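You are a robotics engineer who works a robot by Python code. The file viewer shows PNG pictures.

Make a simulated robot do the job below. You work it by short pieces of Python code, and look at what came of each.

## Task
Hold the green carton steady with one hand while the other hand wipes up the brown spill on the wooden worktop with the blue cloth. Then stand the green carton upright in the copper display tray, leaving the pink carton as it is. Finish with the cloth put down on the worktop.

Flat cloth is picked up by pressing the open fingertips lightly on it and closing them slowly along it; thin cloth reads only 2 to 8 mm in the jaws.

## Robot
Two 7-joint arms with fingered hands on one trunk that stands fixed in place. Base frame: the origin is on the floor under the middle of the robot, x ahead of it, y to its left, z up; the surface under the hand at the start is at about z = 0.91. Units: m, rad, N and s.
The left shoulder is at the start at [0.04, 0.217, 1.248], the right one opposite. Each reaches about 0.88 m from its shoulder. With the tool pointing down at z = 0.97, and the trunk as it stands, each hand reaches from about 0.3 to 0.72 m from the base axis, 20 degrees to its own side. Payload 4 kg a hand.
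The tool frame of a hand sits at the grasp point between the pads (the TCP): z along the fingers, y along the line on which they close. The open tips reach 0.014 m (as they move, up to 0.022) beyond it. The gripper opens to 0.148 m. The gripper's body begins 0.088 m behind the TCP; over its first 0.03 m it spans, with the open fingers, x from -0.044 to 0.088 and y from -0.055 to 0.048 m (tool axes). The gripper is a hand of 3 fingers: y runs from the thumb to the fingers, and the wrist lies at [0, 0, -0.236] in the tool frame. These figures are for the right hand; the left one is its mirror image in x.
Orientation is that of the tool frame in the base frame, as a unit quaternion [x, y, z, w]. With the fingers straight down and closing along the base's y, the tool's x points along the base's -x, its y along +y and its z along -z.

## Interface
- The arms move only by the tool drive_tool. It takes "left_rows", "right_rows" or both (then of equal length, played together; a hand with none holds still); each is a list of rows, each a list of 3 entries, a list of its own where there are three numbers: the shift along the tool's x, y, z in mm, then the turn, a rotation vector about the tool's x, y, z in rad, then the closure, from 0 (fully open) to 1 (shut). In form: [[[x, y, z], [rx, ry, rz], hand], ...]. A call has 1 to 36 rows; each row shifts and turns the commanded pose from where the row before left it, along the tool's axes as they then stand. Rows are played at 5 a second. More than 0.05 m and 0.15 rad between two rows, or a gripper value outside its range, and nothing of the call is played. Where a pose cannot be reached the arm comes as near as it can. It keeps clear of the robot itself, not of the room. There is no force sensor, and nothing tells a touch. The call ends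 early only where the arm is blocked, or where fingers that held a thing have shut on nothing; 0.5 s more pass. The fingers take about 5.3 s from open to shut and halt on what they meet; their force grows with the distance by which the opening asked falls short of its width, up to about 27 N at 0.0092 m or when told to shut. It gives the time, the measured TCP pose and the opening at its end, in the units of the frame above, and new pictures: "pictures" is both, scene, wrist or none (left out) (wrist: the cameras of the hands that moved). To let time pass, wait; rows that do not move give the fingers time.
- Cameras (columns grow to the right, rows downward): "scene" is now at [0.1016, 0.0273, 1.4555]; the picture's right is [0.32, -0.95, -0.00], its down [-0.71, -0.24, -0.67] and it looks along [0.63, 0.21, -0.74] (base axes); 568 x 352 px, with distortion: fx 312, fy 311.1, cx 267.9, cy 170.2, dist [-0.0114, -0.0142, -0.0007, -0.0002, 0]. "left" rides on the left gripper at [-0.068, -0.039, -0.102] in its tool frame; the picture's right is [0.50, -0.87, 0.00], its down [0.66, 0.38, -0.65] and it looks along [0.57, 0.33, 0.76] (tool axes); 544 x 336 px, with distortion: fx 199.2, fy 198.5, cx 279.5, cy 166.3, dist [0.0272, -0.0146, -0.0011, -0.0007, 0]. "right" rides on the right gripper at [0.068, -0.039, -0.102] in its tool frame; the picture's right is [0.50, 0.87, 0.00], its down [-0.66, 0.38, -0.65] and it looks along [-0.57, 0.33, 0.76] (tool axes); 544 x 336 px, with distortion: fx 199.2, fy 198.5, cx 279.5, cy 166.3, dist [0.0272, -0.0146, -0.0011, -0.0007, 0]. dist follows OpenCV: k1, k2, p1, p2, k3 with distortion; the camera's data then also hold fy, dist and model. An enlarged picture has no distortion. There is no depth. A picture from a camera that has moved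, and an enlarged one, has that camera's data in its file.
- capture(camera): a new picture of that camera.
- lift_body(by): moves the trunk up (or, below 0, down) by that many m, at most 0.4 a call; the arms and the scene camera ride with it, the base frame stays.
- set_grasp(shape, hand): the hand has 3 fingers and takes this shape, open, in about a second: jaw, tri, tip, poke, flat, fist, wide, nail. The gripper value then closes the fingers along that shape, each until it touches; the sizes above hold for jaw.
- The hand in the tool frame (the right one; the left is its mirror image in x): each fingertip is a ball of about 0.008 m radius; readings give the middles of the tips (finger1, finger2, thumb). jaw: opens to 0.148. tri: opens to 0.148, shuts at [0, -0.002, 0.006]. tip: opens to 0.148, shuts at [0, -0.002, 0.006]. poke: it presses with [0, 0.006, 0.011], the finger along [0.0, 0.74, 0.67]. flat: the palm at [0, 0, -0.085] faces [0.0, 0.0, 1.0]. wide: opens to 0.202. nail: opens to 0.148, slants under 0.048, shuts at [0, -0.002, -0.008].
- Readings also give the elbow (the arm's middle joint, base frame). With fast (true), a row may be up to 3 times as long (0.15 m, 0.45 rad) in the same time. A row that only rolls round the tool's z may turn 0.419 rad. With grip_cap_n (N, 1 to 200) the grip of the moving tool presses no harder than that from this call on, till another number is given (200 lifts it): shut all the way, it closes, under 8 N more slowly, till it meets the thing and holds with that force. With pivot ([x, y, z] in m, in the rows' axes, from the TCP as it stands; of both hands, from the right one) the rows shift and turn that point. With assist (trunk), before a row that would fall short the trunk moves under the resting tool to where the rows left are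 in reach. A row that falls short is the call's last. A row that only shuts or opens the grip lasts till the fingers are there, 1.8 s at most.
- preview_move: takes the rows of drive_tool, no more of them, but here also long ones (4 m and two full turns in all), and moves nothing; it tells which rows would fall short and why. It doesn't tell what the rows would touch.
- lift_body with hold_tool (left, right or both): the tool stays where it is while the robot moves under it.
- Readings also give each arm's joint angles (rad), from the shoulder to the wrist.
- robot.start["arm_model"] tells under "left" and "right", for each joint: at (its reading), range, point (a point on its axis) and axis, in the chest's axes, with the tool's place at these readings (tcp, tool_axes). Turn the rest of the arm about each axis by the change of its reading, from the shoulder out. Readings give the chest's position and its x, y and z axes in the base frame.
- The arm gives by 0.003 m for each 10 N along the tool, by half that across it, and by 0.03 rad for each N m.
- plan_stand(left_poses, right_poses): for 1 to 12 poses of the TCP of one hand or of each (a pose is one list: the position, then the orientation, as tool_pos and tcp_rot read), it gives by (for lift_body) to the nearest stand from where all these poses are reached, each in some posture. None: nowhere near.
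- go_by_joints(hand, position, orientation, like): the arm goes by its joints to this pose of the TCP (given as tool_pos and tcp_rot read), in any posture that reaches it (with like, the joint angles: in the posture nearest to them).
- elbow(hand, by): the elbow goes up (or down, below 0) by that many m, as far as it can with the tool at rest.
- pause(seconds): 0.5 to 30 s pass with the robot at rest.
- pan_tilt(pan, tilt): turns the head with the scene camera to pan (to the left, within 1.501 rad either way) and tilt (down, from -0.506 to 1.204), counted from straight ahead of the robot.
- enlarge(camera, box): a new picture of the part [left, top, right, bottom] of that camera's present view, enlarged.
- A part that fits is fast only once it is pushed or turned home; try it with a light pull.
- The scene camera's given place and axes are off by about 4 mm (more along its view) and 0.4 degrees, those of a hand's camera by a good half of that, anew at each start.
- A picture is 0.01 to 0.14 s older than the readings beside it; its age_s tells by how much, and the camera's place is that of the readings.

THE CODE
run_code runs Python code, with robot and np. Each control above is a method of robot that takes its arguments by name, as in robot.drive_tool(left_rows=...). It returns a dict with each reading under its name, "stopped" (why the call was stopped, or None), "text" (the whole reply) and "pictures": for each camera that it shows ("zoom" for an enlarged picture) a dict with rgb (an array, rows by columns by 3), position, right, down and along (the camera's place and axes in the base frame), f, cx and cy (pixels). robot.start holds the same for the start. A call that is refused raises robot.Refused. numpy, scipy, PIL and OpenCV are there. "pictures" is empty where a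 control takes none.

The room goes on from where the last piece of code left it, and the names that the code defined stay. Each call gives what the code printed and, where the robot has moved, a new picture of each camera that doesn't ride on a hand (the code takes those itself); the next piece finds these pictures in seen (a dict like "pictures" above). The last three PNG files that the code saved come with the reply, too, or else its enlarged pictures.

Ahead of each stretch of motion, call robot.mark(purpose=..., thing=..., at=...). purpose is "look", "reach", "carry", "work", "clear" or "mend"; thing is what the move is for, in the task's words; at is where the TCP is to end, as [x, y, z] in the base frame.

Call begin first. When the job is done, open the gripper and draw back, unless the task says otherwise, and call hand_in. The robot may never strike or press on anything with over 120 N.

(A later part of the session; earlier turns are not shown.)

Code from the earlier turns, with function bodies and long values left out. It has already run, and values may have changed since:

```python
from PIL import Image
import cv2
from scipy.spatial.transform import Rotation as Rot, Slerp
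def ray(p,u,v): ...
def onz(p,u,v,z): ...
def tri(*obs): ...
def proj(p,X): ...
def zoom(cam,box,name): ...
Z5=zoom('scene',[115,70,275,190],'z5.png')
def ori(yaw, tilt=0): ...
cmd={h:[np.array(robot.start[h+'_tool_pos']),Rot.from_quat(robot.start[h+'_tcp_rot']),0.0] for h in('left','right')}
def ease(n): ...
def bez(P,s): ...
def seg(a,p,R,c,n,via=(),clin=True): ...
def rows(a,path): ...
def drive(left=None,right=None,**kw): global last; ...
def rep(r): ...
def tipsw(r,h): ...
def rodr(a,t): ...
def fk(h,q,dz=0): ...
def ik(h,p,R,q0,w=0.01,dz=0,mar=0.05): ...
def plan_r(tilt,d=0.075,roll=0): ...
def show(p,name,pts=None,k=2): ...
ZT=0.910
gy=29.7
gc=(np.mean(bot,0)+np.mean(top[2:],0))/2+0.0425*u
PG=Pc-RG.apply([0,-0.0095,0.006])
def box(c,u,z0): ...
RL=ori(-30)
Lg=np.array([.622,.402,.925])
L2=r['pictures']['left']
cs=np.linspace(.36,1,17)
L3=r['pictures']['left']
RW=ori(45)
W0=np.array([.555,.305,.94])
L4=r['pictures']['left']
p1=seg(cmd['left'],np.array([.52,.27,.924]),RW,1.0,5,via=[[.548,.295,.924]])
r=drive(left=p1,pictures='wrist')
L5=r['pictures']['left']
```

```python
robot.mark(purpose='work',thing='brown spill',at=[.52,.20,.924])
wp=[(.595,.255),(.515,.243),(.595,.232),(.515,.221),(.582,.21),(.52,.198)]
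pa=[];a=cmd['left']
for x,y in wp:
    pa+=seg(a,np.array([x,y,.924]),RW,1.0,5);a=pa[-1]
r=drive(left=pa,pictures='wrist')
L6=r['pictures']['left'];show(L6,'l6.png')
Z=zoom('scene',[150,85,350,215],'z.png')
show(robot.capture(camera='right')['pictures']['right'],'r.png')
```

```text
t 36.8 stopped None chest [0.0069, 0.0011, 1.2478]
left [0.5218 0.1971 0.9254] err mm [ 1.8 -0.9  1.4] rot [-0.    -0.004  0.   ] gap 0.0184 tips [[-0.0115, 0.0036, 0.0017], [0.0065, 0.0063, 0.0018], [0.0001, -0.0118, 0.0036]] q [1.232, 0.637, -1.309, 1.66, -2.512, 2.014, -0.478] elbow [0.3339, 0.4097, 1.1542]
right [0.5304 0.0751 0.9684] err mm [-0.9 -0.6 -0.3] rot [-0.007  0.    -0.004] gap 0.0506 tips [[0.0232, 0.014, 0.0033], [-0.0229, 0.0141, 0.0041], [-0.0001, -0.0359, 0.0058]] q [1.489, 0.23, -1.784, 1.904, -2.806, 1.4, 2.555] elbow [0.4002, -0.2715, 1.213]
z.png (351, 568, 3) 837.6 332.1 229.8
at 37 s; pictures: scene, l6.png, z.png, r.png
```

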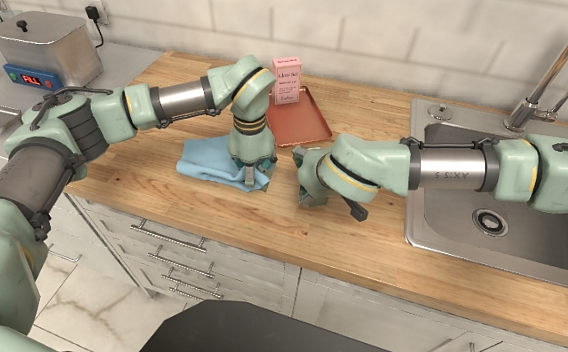

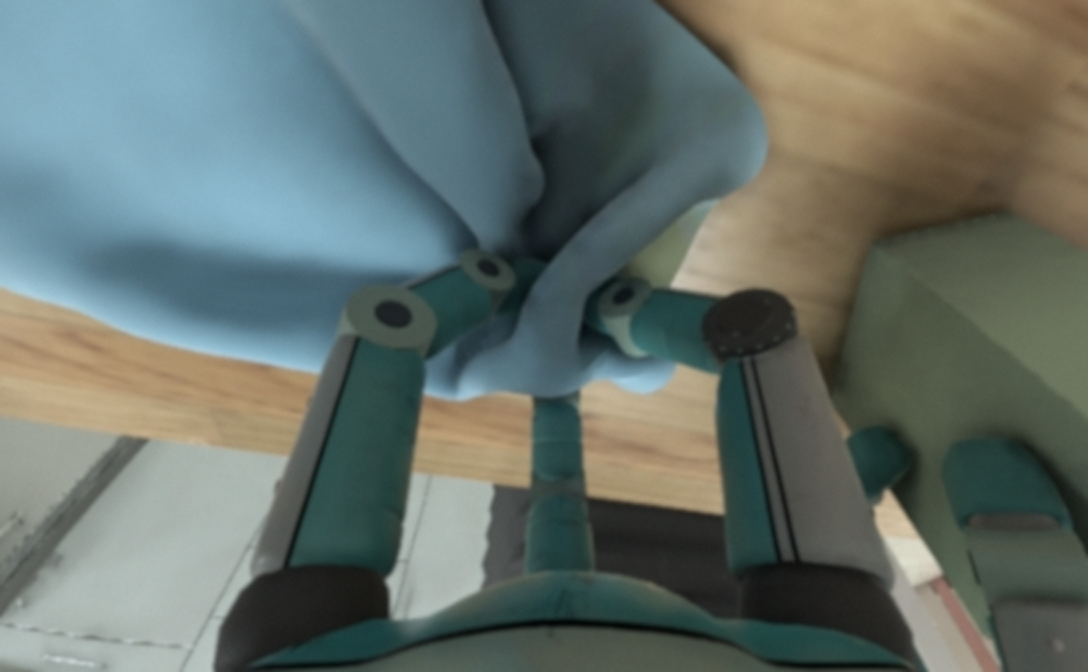

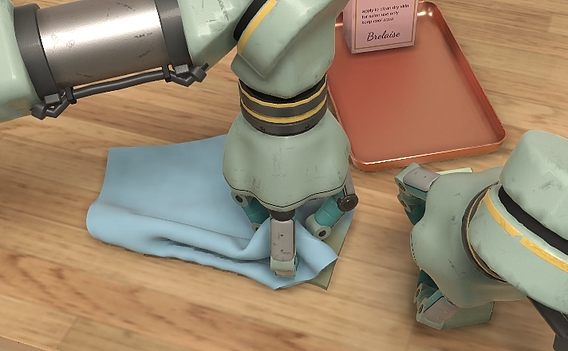

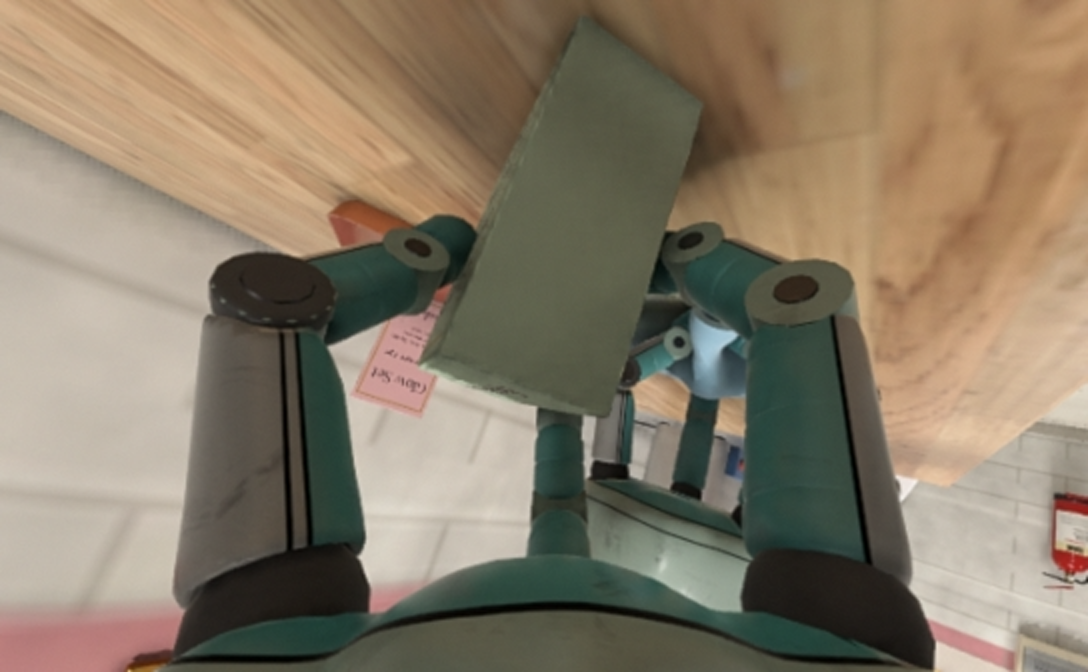

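```python
robot.mark(purpose='work',thing='brown spill',at=[.565,.275,.924])
r=drive(left=seg(cmd['left'],np.array([.565,.275,.924]),RW,1.0,6,via=[[.57,.205,.924]]))
LD=np.array([.595,.47,.945])
robot.mark(purpose='carry',thing='blue cloth',at=LD.tolist())
p1=seg(cmd['left'],LD,ori(10),1.0,13,via=[[.57,.32,1.06],[.59,.45,1.06]])
print(robot.preview_move(left_rows=rows(cmd['left'],p1))['text'])
r=drive(left=p1,pictures='wrist')
L7=r['pictures']['left'];show(L7,'l7.png')
Z=zoom('scene',[100,85,300,215],'z.png')
Z=zoom('scene',[200,135,300,200],'zz.png')
```

```text
t 38.5 stopped None chest [0.0067, 0.0009, 1.2478]
left [0.5639 0.2738 0.9251] err mm [-1.1 -1.2  1.1] rot [-0.005  0.002  0.   ] gap 0.0183 tips [[-0.0115, 0.0036, 0.0017], [0.0065, 0.0063, 0.0018], [0.0001, -0.0118, 0.0036]] q [1.271, 0.698, -1.323, 1.421, -2.428, 1.929, -0.717] elbow [0.3269, 0.4295, 1.1673]
right [0.5303 0.0749 0.9685] err mm [-1.  -0.8 -0.2] rot [-0.007  0.    -0.004] gap 0.0506 tips [[0.0232, 0.014, 0.0033], [-0.0229, 0.0141, 0.0041], [-0.0001, -0.0359, 0.0058]] q [1.489, 0.23, -1.784, 1.904, -2.806, 1.4, 2.555] elbow [0.4002, -0.2715, 1.213]
every row is in reach
left fingertips at the last pose, as now bent (base frame): [[0.605, 0.475, 0.943], [0.588, 0.475, 0.943], [0.597, 0.459, 0.942]]
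t 41.5 stopped None chest [0.0063, 0.0034, 1.2482]
left [0.5947 0.4706 0.9449] err mm [-0.3  0.6 -0.1] rot [-0.002  0.004 -0.   ] gap 0.0181 tips [[-0.0097, 0.0046, 0.0021], [0.0069, 0.0051, 0.0012], [0.0001, -0.0118, 0.0036]] q [1.415, 0.805, -1.47, 0.876, -2.208, 1.799, -1.888] elbow [0.3105, 0.4572, 1.2133]
right [0.5304 0.0752 0.9684] err mm [-0.9 -0.5 -0.3] rot [-0.007  0.    -0.004] gap 0.0506 tips [[0.0232, 0.014, 0.0033], [-0.0229, 0.0141, 0.0041], [-0.0001, -0.0359, 0.0058]] q [1.489, 0.234, -1.784, 1.906, -2.81, 1.4, 2.557] elbow [0.4002, -0.2725, 1.2123]
z.png (351, 568, 3) 835.8 467.1 229.8
zz.png (351, 568, 3) 1678.6 380.3 189.8
at 41 s; pictures: scene, l7.png, z.png, zz.png
```

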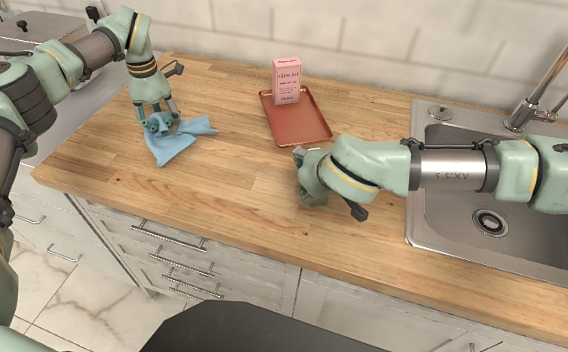

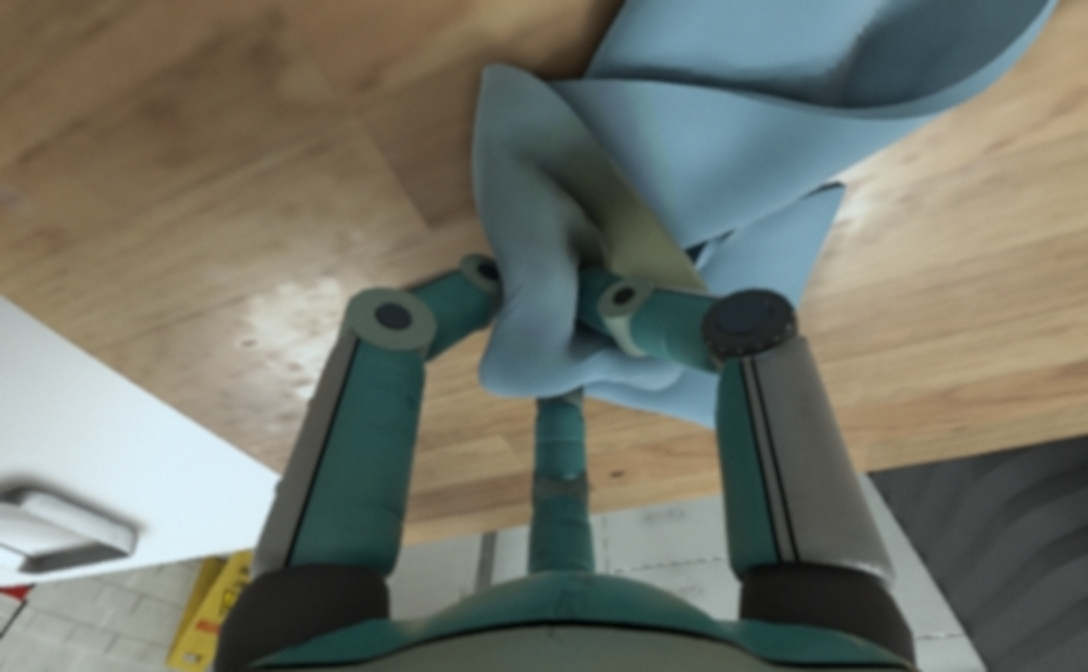

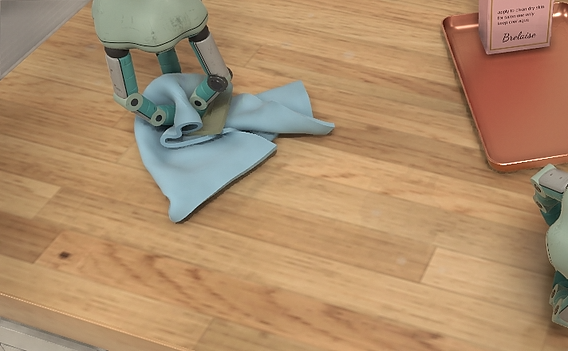

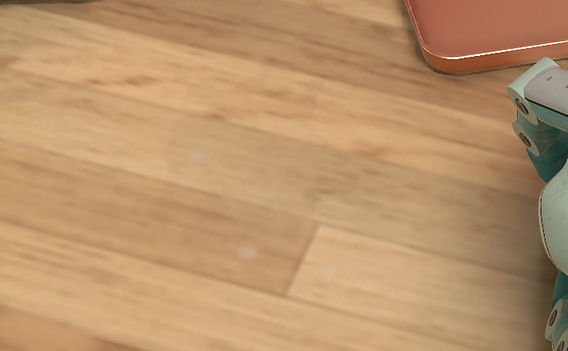

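```python
Zc=robot.enlarge(camera='scene',box=[115,70,275,190])['pictures']['zoom']
def plane(p,x0,x1,y0,y1,z=ZT,res=.0005):
    xs=np.arange(x1,x0,-res);ys=np.arange(y1,y0,-res);Y,X=np.meshgrid(ys,xs)
    uv=proj(p,np.c_[X.ravel(),Y.ravel(),np.full(X.size,z)]).astype(np.float32).reshape(*X.shape,2)
    return cv2.remap(p['rgb'],uv[...,0],uv[...,1],cv2.INTER_CUBIC)
Image.fromarray(np.hstack([plane(Z5,.45,.68,.14,.40),plane(Zc,.45,.68,.14,.40)])).save('cmp.png')
tu=np.array([np.cos(np.radians(31)),np.sin(np.radians(31)),0])
tc=np.array([.6736,.1155,0])+.072*tu
RT=ori(31,39)
PT=np.array([tc[0],tc[1],PG[2]+.002])+Rot.from_euler('z',31-gy,degrees=True).apply(np.r_[(PG-gc)[:2],0]);print(PT)
p1=seg(cmd['right'],PT+[0,0,.018],RT,1.0,15,via=[PG+[0,0,.085],PT+[0,0,.08]-.02*tu])
for p in p1: print(np.round([(p[0]-PG)@tu,p[0][2]-PG[2]],3),end='')
print(robot.preview_move(right_rows=rows(cmd['right'],p1+[[PT,RT,1.]]))['text'])
```

```text
[0.7263 0.1583 0.9707]
[0.    0.003][0.001 0.011][0.005 0.022][0.014 0.035][0.03  0.048][0.053 0.058][0.082 0.064][0.113 0.065][0.143 0.062][0.168 0.055][0.187 0.046][0.2   0.036][0.206 0.028][0.209 0.022][0.21 0.02]every row is in reach
right fingertips at the last pose, as now bent (base frame): [[0.706, 0.162, 0.954], [0.736, 0.18, 0.983], [0.748, 0.129, 0.966]]
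at 41 s; pictures: scene, cmp.png
```

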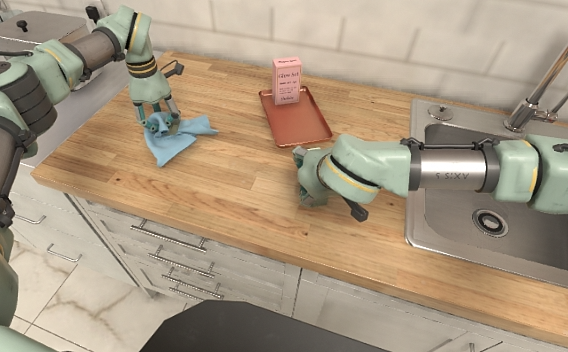

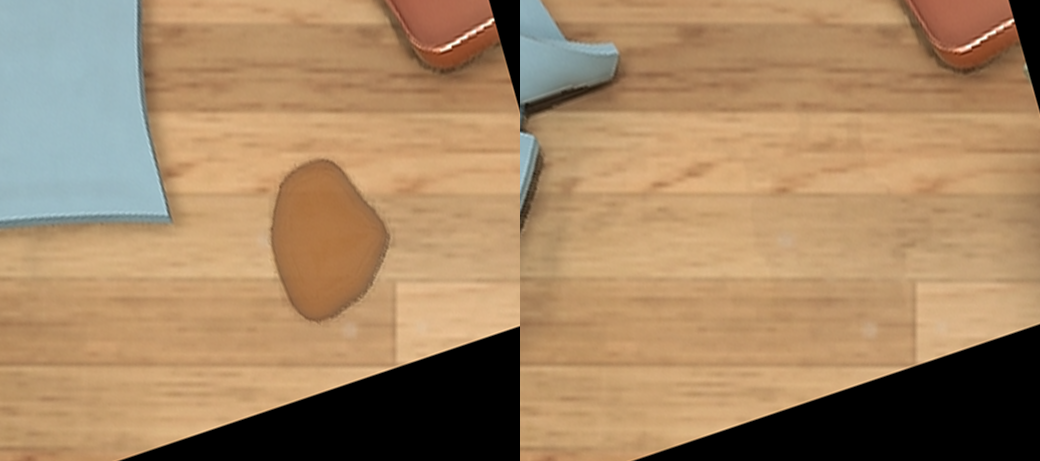

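```python
def ratio(Zc,name):
    A=plane(Z5,.45,.68,.14,.40).astype(np.float32);B=plane(Zc,.45,.68,.14,.40).astype(np.float32)
    ga=cv2.cvtColor(A,cv2.COLOR_RGB2GRAY);gb=cv2.cvtColor(B,cv2.COLOR_RGB2GRAY)
    m=np.zeros(ga.shape,np.uint8);m[10:150,190:340]=1;m[240:400,20:240]=1;m[80:320,400:480]=1
    W=np.eye(2,3,dtype=np.float32);_,W=cv2.findTransformECC(ga,gb,W,cv2.MOTION_TRANSLATION,(3,100,1e-6),m,3);print(W)
    B=cv2.warpAffine(B,W,ga.shape[::-1],flags=cv2.INTER_CUBIC+cv2.WARP_INVERSE_MAP)
    q=(cv2.GaussianBlur(B,(0,0),2)+1)/(cv2.GaussianBlur(A,(0,0),2)+1)
    Image.fromarray(np.clip(128+(q-1)*1200,0,255).astype(np.uint8)).resize((1040,920)).save(name);return q
q=ratio(Zc,'ratio.png')
print(q[130:150,290:330].mean((0,1)),q[220:260,245:262].mean((0,1)),q[300:350,100:200].mean((0,1)),1/q[220:260,300:340].mean((0,1)))
```

```text
[[ 1.      0.     -0.2699]
 [ 0.      1.     -0.0876]]
[0.9693 0.9685 0.9648] [0.9645 0.9626 0.9577] [0.9958 0.9977 0.9964] [0.8831 0.7412 0.6008]
at 41 s; pictures: ratio.png
```

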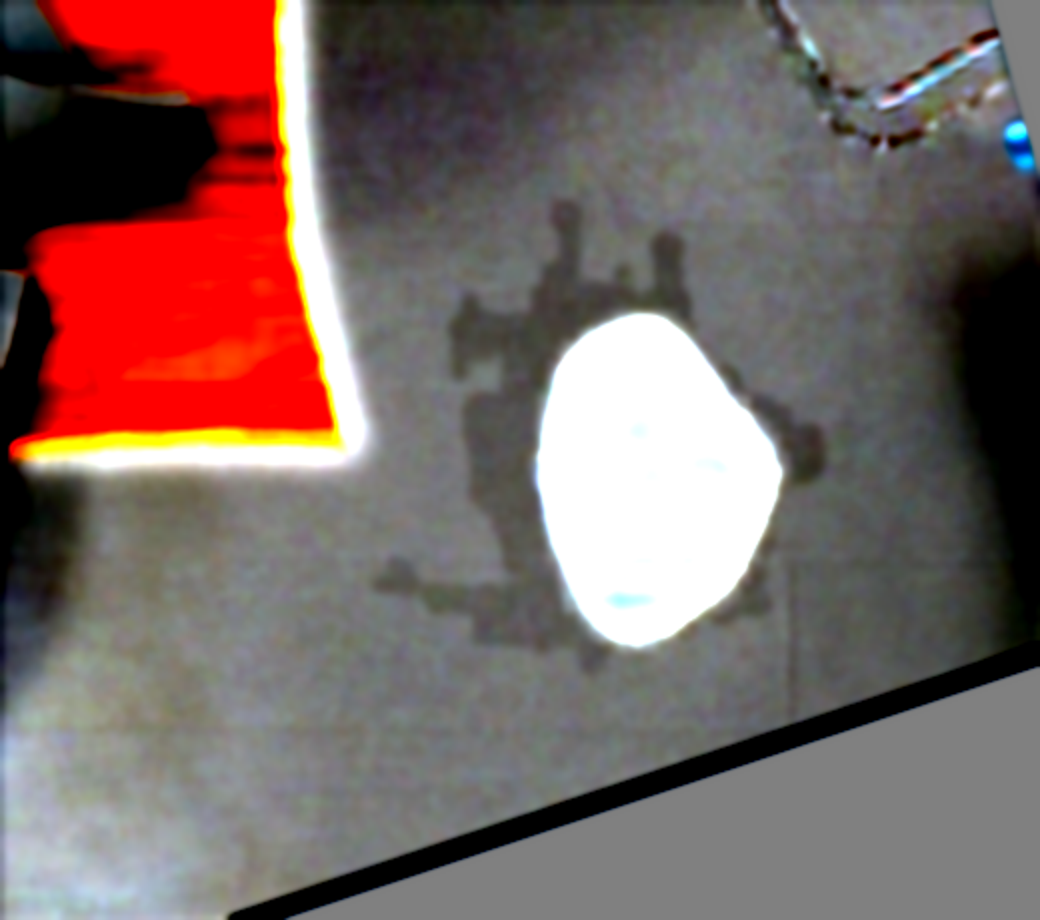

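```python
R4=robot.capture(camera='right')['pictures']['right']
robot.mark(purpose='carry',thing='green carton',at=PT.tolist())
r=drive(right=p1,pictures='both')
R5=r['pictures']['right'];show(R5,'r5.png',box(tc,tu,ZT+.002)[:4])
Z=zoom('scene',[235,50,365,165],'z.png')
```

```text
t 45.6 stopped None chest [0.0069, 0.003, 1.2426]
left [0.5952 0.4703 0.9449] err mm [ 0.2  0.3 -0.1] rot [-0.002  0.004  0.002] gap 0.018 tips [[-0.0097, 0.0046, 0.0021], [0.0069, 0.0051, 0.0012], [0.0001, -0.0118, 0.0036]] q [1.426, 0.808, -1.473, 0.888, -2.211, 1.81, -1.885] elbow [0.3125, 0.4588, 1.2078]
right [0.7246 0.1579 0.9882] err mm [-1.7 -0.4 -0.5] rot [ 0.004 -0.002  0.001] gap 0.051 tips [[0.0232, 0.014, 0.0033], [-0.0229, 0.0141, 0.0041], [-0.0001, -0.0359, 0.0058]] q [1.445, -0.204, -1.564, 0.654, -2.204, 0.988, 1.74] elbow [0.3906, -0.1133, 1.2011]
z.png (351, 568, 3) 946.6 186.2 366.6
at 46 s; pictures: scene, r5.png, z.png
```

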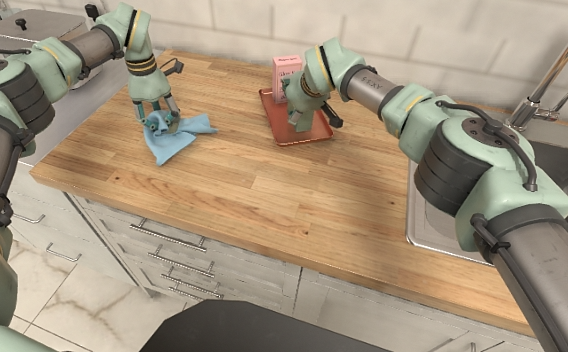

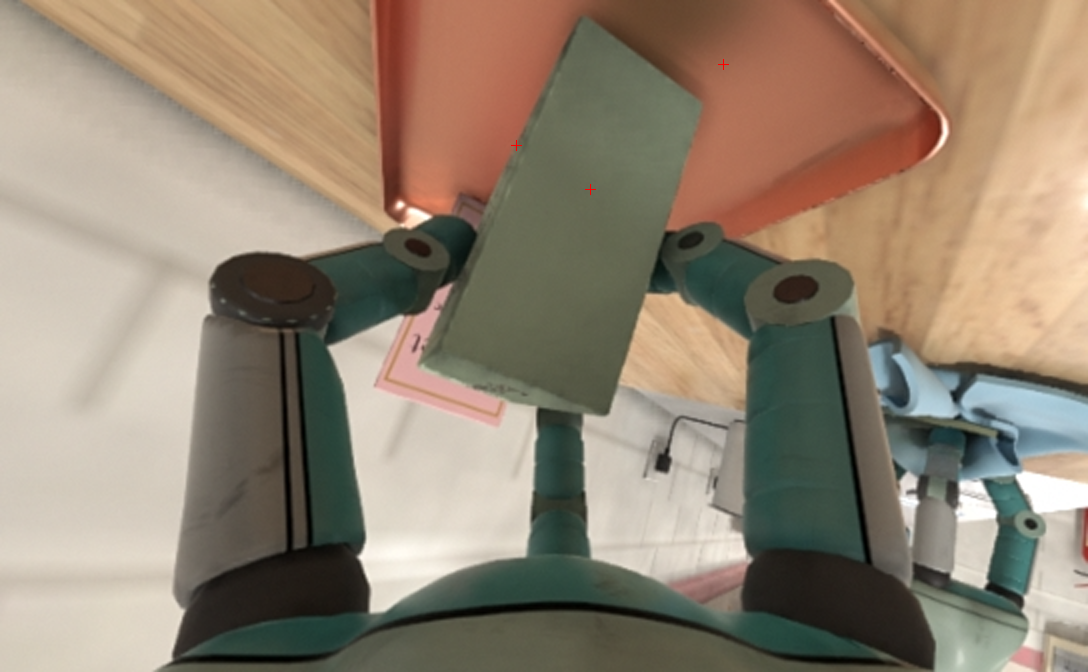

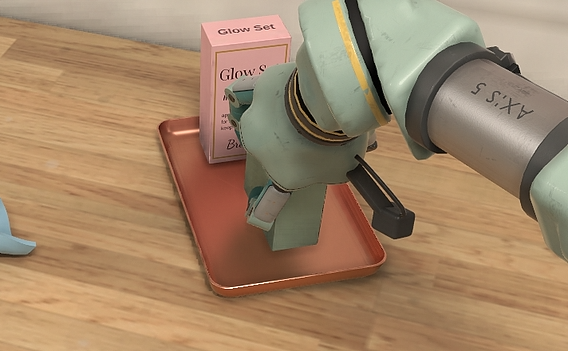

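```python
PT2=PT-[0,0,.0005]
r=drive(right=seg(cmd['right'],PT2,RT,1.0,5),pictures='wrist')
R6=r['pictures']['right'];show(R6,'r6.png',box(tc,tu,ZT+.002)[:4])
Z=zoom('scene',[265,95,345,155],'z.png')
Z=zoom('right',[260,0,380,80],'zz.png')
```

```text
t 47.1 stopped None chest [0.0061, 0.0036, 1.2433]
left [0.5948 0.4706 0.9452] err mm [-0.2  0.6  0.2] rot [-0.002  0.002  0.002] gap 0.0177 tips [[-0.0097, 0.0046, 0.0021], [0.0069, 0.0051, 0.0012], [0.0001, -0.0118, 0.0036]] q [1.426, 0.808, -1.473, 0.887, -2.211, 1.81, -1.885] elbow [0.3125, 0.4588, 1.2078]
right [0.7257 0.1574 0.9718] err mm [-0.6 -0.9  1.6] rot [ 0.003 -0.005  0.001] gap 0.0508 tips [[0.0232, 0.014, 0.0033], [-0.0241, 0.0149, 0.004], [-0.0001, -0.0359, 0.0058]] q [1.415, -0.22, -1.564, 0.614, -2.204, 0.955, 1.726] elbow [0.3844, -0.1092, 1.1924]
z.png (351, 568, 3) 1817.6 67.6 439.7
zz.png (333, 544, 3) 841.3 102.4 694.8
at 47 s; pictures: scene, r6.png, z.png, zz.png
```

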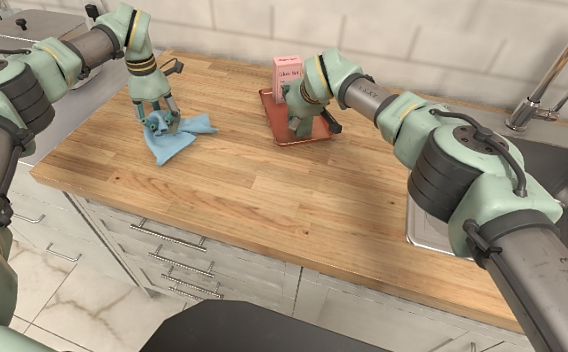

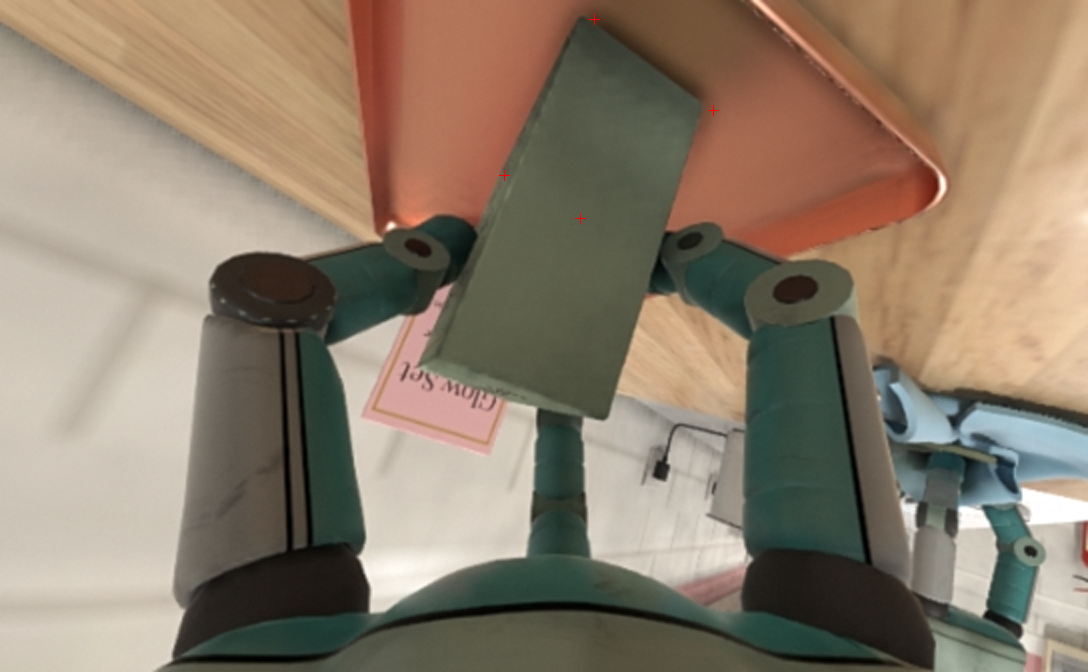

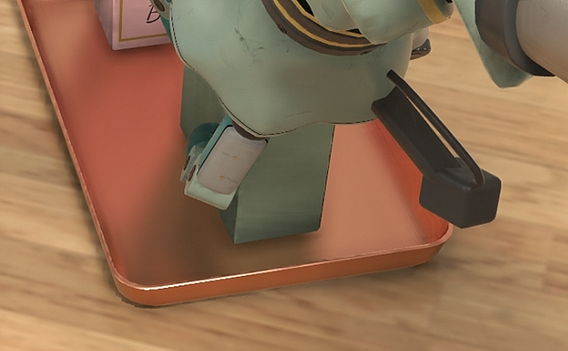

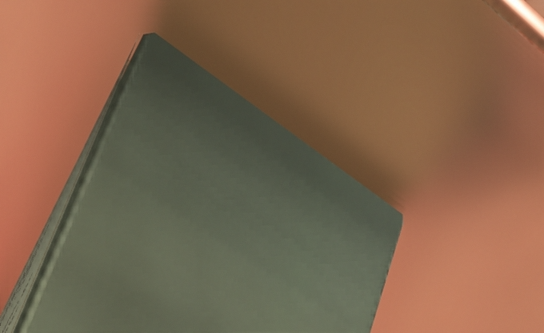

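```python
Rend=PT+np.array([0,0,.125])-.15*tu
robot.mark(purpose='clear',thing='green carton',at=Rend.tolist())
r=drive(right=[[PT2,RT,.55],[PT2,RT,.36]])
if r['right_finger_gap']>0.08:
    p1=seg(cmd['right'],Rend,ori(31,30),.1,11,via=[PT+[0,0,.09]-.04*tu])
    t=robot.preview_move(right_rows=rows(cmd['right'],p1))['text'];print(t)
    for p in p1[:3]: p[2]=.36
    if t.startswith('every'): r=drive(right=p1,pictures='wrist');show(r['pictures']['right'],'r7.png')
Z=zoom('scene',[235,50,365,165],'z.png')
```

```text
t 48.9 stopped None chest [0.0066, 0.0035, 1.2433]
left [0.5951 0.4705 0.9449] err mm [ 0.1  0.5 -0.1] rot [-0.002  0.002  0.002] gap 0.0176 tips [[-0.0097, 0.0046, 0.0021], [0.0069, 0.0051, 0.0012], [0.0001, -0.0118, 0.0036]] q [1.426, 0.808, -1.473, 0.888, -2.211, 1.81, -1.885] elbow [0.3125, 0.4588, 1.2078]
right [0.7262 0.1586 0.9698] err mm [-0.1  0.3 -0.4] rot [ 0.001 -0.001  0.003] gap 0.0942 tips [[0.0472, 0.0269, 0.0063], [-0.0484, 0.0269, 0.0062], [-0.0006, -0.0552, 0.0061]] q [1.412, -0.225, -1.562, 0.6, -2.199, 0.955, 1.716] elbow [0.3847, -0.1064, 1.1871]
every row is in reach
right fingertips at the last pose, as now bent (base frame): [[0.55, 0.083, 1.067], [0.622, 0.126, 1.115], [0.628, 0.035, 1.091]]
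t 52.3 stopped None chest [0.0071, 0.0031, 1.244]
left [0.5951 0.4704 0.9449] err mm [ 0.1  0.4 -0.1] rot [-0.002  0.002  0.002] gap 0.0176 tips [[-0.0097, 0.0046, 0.0021], [0.0069, 0.0051, 0.0012], [0.0001, -0.0118, 0.0036]] q [1.426, 0.806, -1.473, 0.883, -2.21, 1.81, -1.887] elbow [0.3125, 0.4588, 1.2078]
right [0.5967 0.08   1.0953] err mm [-1.1 -1.  -0.4] rot [ 0.004 -0.004 -0.004] gap 0.1321 tips [[0.0655, 0.0374, 0.0061], [-0.0648, 0.0373, 0.0063], [0.0001, -0.0751, 0.0063]] q [1.728, 0.171, -1.611, 1.532, -2.234, 1.433, 2.058] elbow [0.3998, -0.2498, 1.2982]
z.png (351, 568, 3) 946.6 186.2 366.6
at 52 s; pictures: scene, r7.png, z.png
```

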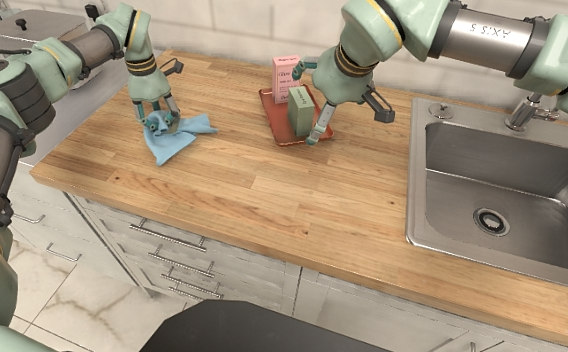

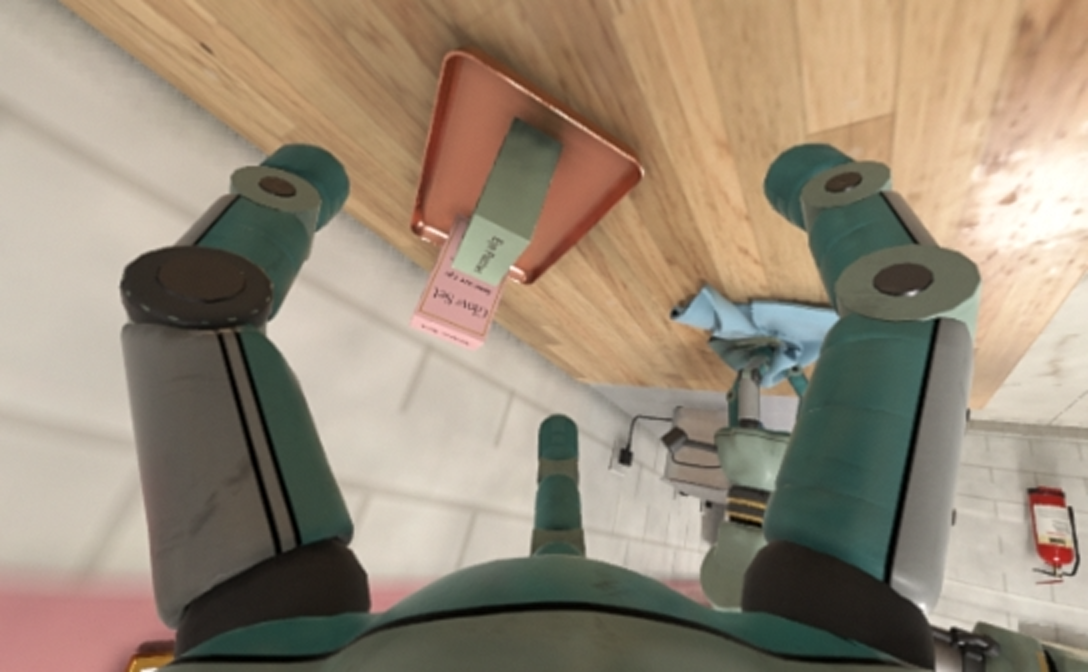

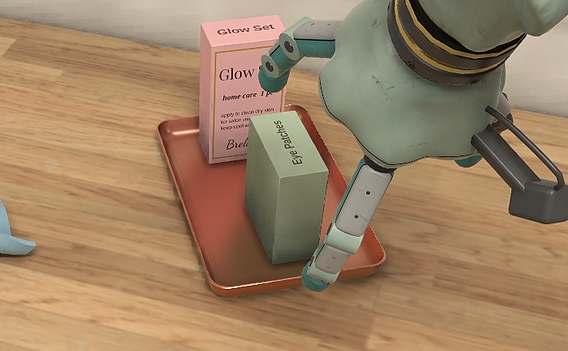

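```python
LD2=LD-[0,0,.008];RLd=ori(10)
robot.mark(purpose='carry',thing='blue cloth',at=LD2.tolist())
r=drive(left=seg(cmd['left'],LD2,RLd,1.,2))
Lend=np.array([.54,.45,1.09])
robot.mark(purpose='clear',thing='blue cloth',at=Lend.tolist())
r=drive(left=[[LD2,RLd,.68],[LD2,RLd,.38]],pictures='wrist')
show(r['pictures']['left'],'l8.png')
Z=zoom('scene',[115,85,235,180],'z.png')
```

```text
t 53.0 stopped None chest [0.0069, 0.003, 1.244]
left [0.5962 0.4719 0.9374] err mm [1.2 1.9 0.4] rot [-0.002  0.002  0.002] gap 0.0176 tips [[-0.0097, 0.0046, 0.0021], [0.0069, 0.0051, 0.0012], [0.0001, -0.0118, 0.0036]] q [1.412, 0.801, -1.47, 0.873, -2.206, 1.794, -1.887] elbow [0.3104, 0.4575, 1.2012]
right [0.5967 0.0801 1.0952] err mm [-1.1 -0.9 -0.5] rot [ 0.004 -0.004 -0.004] gap 0.1321 tips [[0.0655, 0.0374, 0.0061], [-0.0648, 0.0373, 0.0063], [0.0001, -0.0751, 0.0063]] q [1.728, 0.171, -1.611, 1.532, -2.234, 1.433, 2.058] elbow [0.3998, -0.2498, 1.2982]
t 55.0 stopped None chest [0.0069, 0.0027, 1.244]
left [0.5955 0.4693 0.9385] err mm [ 0.5 -0.7  1.5] rot [-0.004 -0.    -0.   ] gap 0.0954 tips [[-0.046, 0.0273, 0.0064], [0.0467, 0.027, 0.0064], [0.0001, -0.0605, 0.0057]] q [1.408, 0.803, -1.468, 0.874, -2.203, 1.792, -1.887] elbow [0.3105, 0.4581, 1.2039]
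right [0.5968 0.0797 1.0953] err mm [-1.  -1.3 -0.4] rot [ 0.004 -0.004 -0.004] gap 0.1321 tips [[0.0655, 0.0374, 0.0061], [-0.0648, 0.0373, 0.0063], [0.0001, -0.0751, 0.0063]] q [1.728, 0.171, -1.611, 1.532, -2.234, 1.433, 2.058] elbow [0.3998, -0.2498, 1.2982]
z.png (351, 568, 3) 1145.1 626.1 314.6
at 55 s; pictures: scene, l8.png, z.png
```

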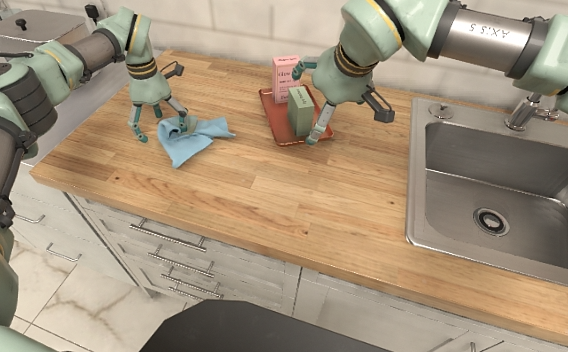

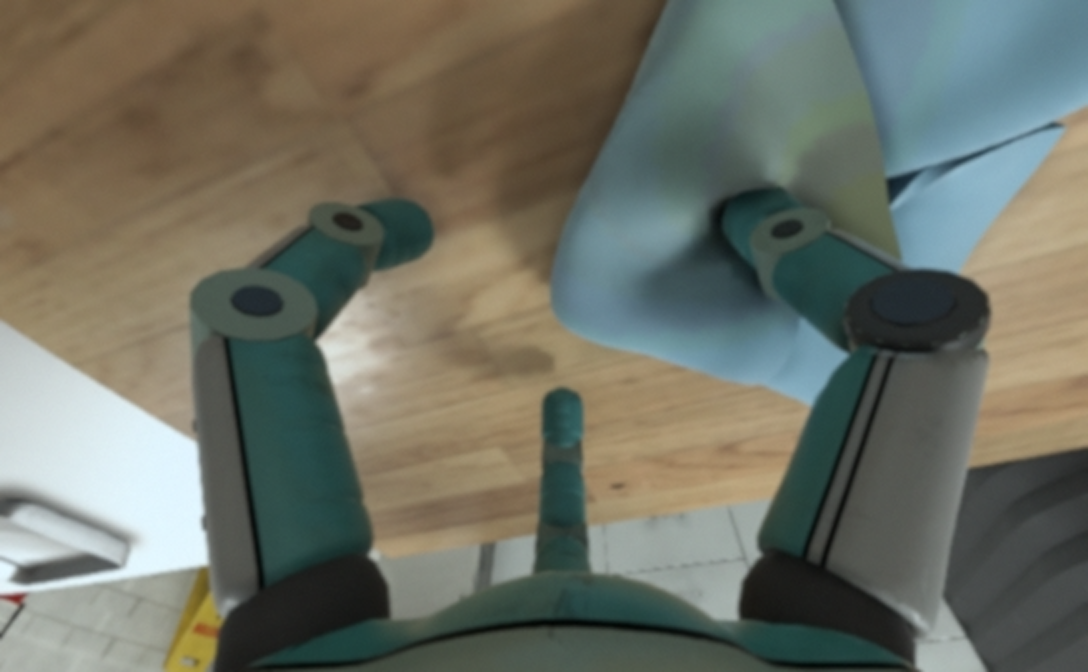

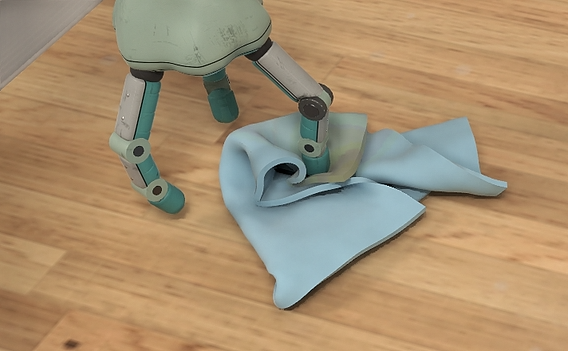

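```python
p1=seg(cmd['left'],Lend,RLd,.1,9,via=[LD2+[0,0,.10]])
for p in p1[:2]: p[2]=.38
print(robot.preview_move(left_rows=rows(cmd['left'],p1))['text'])
r=drive(left=p1,pictures='both')
show(r['pictures']['left'],'l9.png');show(r['pictures']['scene'],'s9.png',k=3)
Z=zoom('scene',[150,50,350,200],'z.png')
print(proj(Z,[[0.8143,0.2431,1.0327],[0.8109,0.2422,0.9134],[0.6328,0.1835,0.924]]))
```

```text
every row is in reach
left fingertips at the last pose, as now bent (base frame): [[0.581, 0.485, 1.084], [0.489, 0.469, 1.084], [0.549, 0.397, 1.084]]
t 57.8 stopped None chest [0.007, 0.0032, 1.244]
left [0.5401 0.4501 1.09  ] err mm [0.1 0.1 0. ] rot [-0.002  0.002  0.002] gap 0.1326 tips [[-0.0647, 0.0364, 0.005], [0.0652, 0.0366, 0.0059], [-0.0006, -0.0747, 0.0054]] q [1.751, 0.983, -1.583, 1.293, -2.255, 2.143, -1.824] elbow [0.2623, 0.5038, 1.2847]
right [0.597  0.0802 1.095 ] err mm [-0.8 -0.8 -0.7] rot [ 0.004 -0.004 -0.004] gap 0.1321 tips [[0.0655, 0.0374, 0.0061], [-0.0648, 0.0373, 0.0063], [0.0001, -0.0751, 0.0063]] q [1.728, 0.171, -1.609, 1.531, -2.234, 1.431, 2.056] elbow [0.3998, -0.249, 1.2986]
z.png (351, 568, 3) 725.7 325.8 281.3
[[346.0581  34.4756]
 [343.8907 125.082 ]
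 [346.0596 224.3476]]
at 58 s; pictures: scene, l9.png, s9.png, z.png
```

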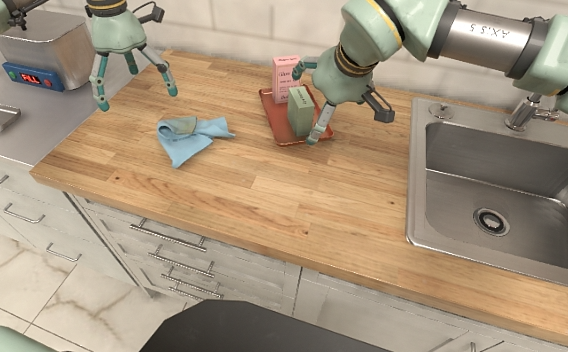

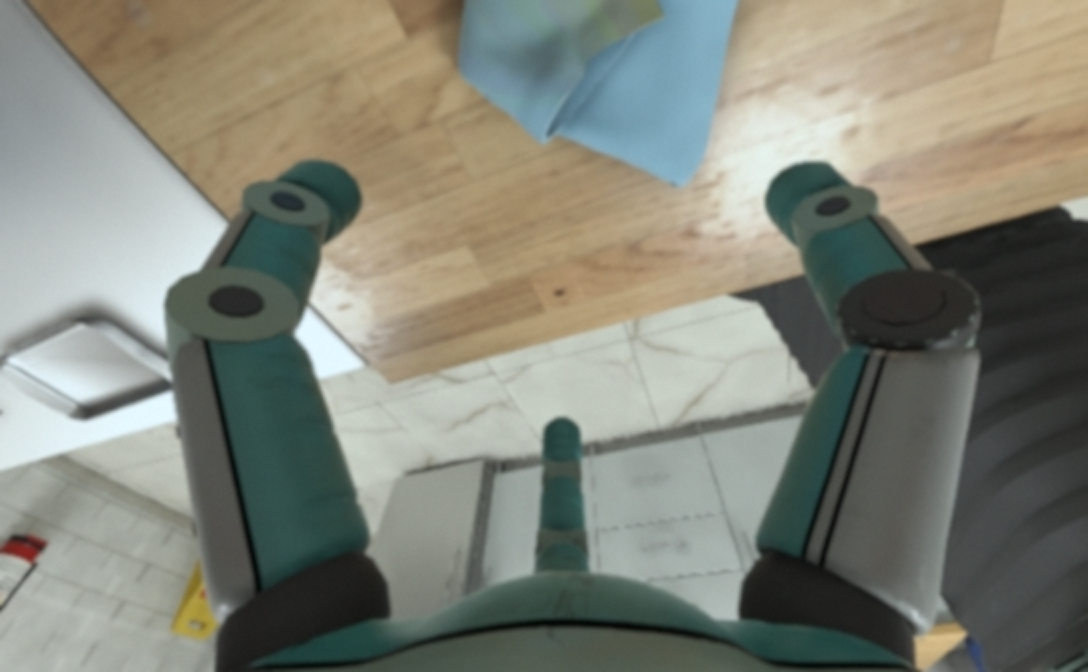

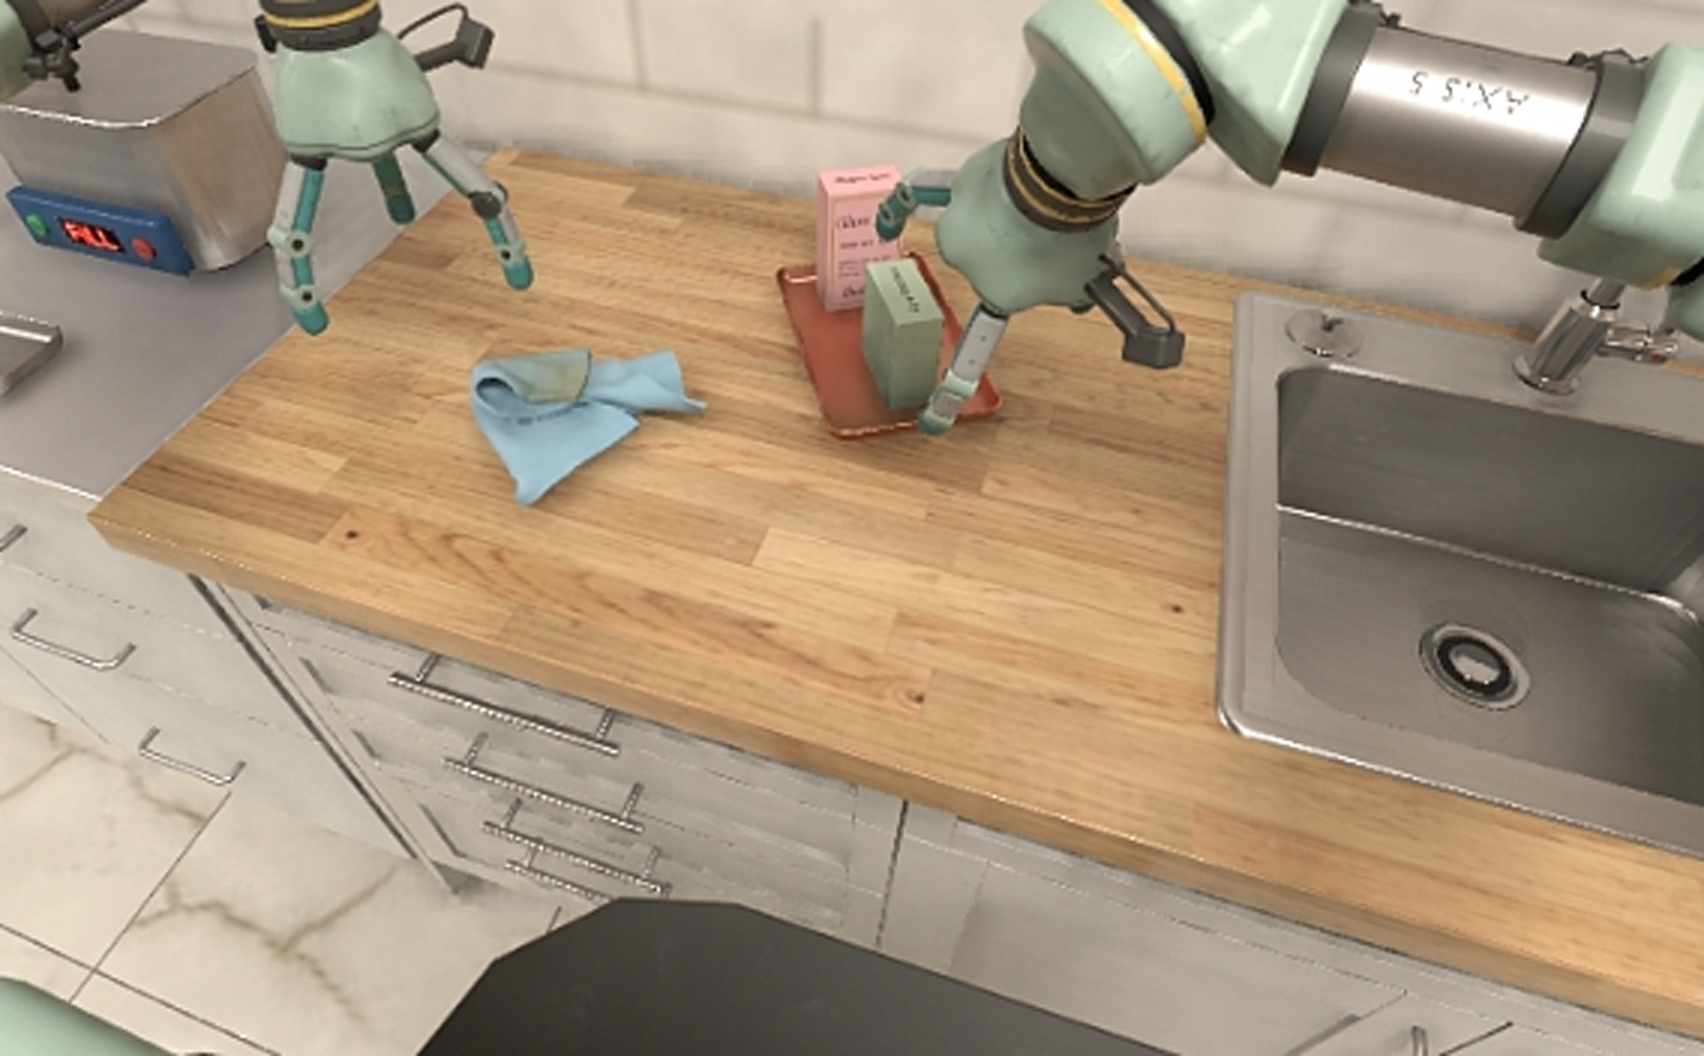

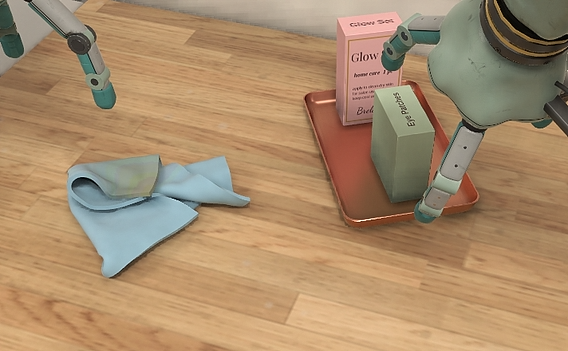

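Request:
hand_in()

```text
Handed in.
```

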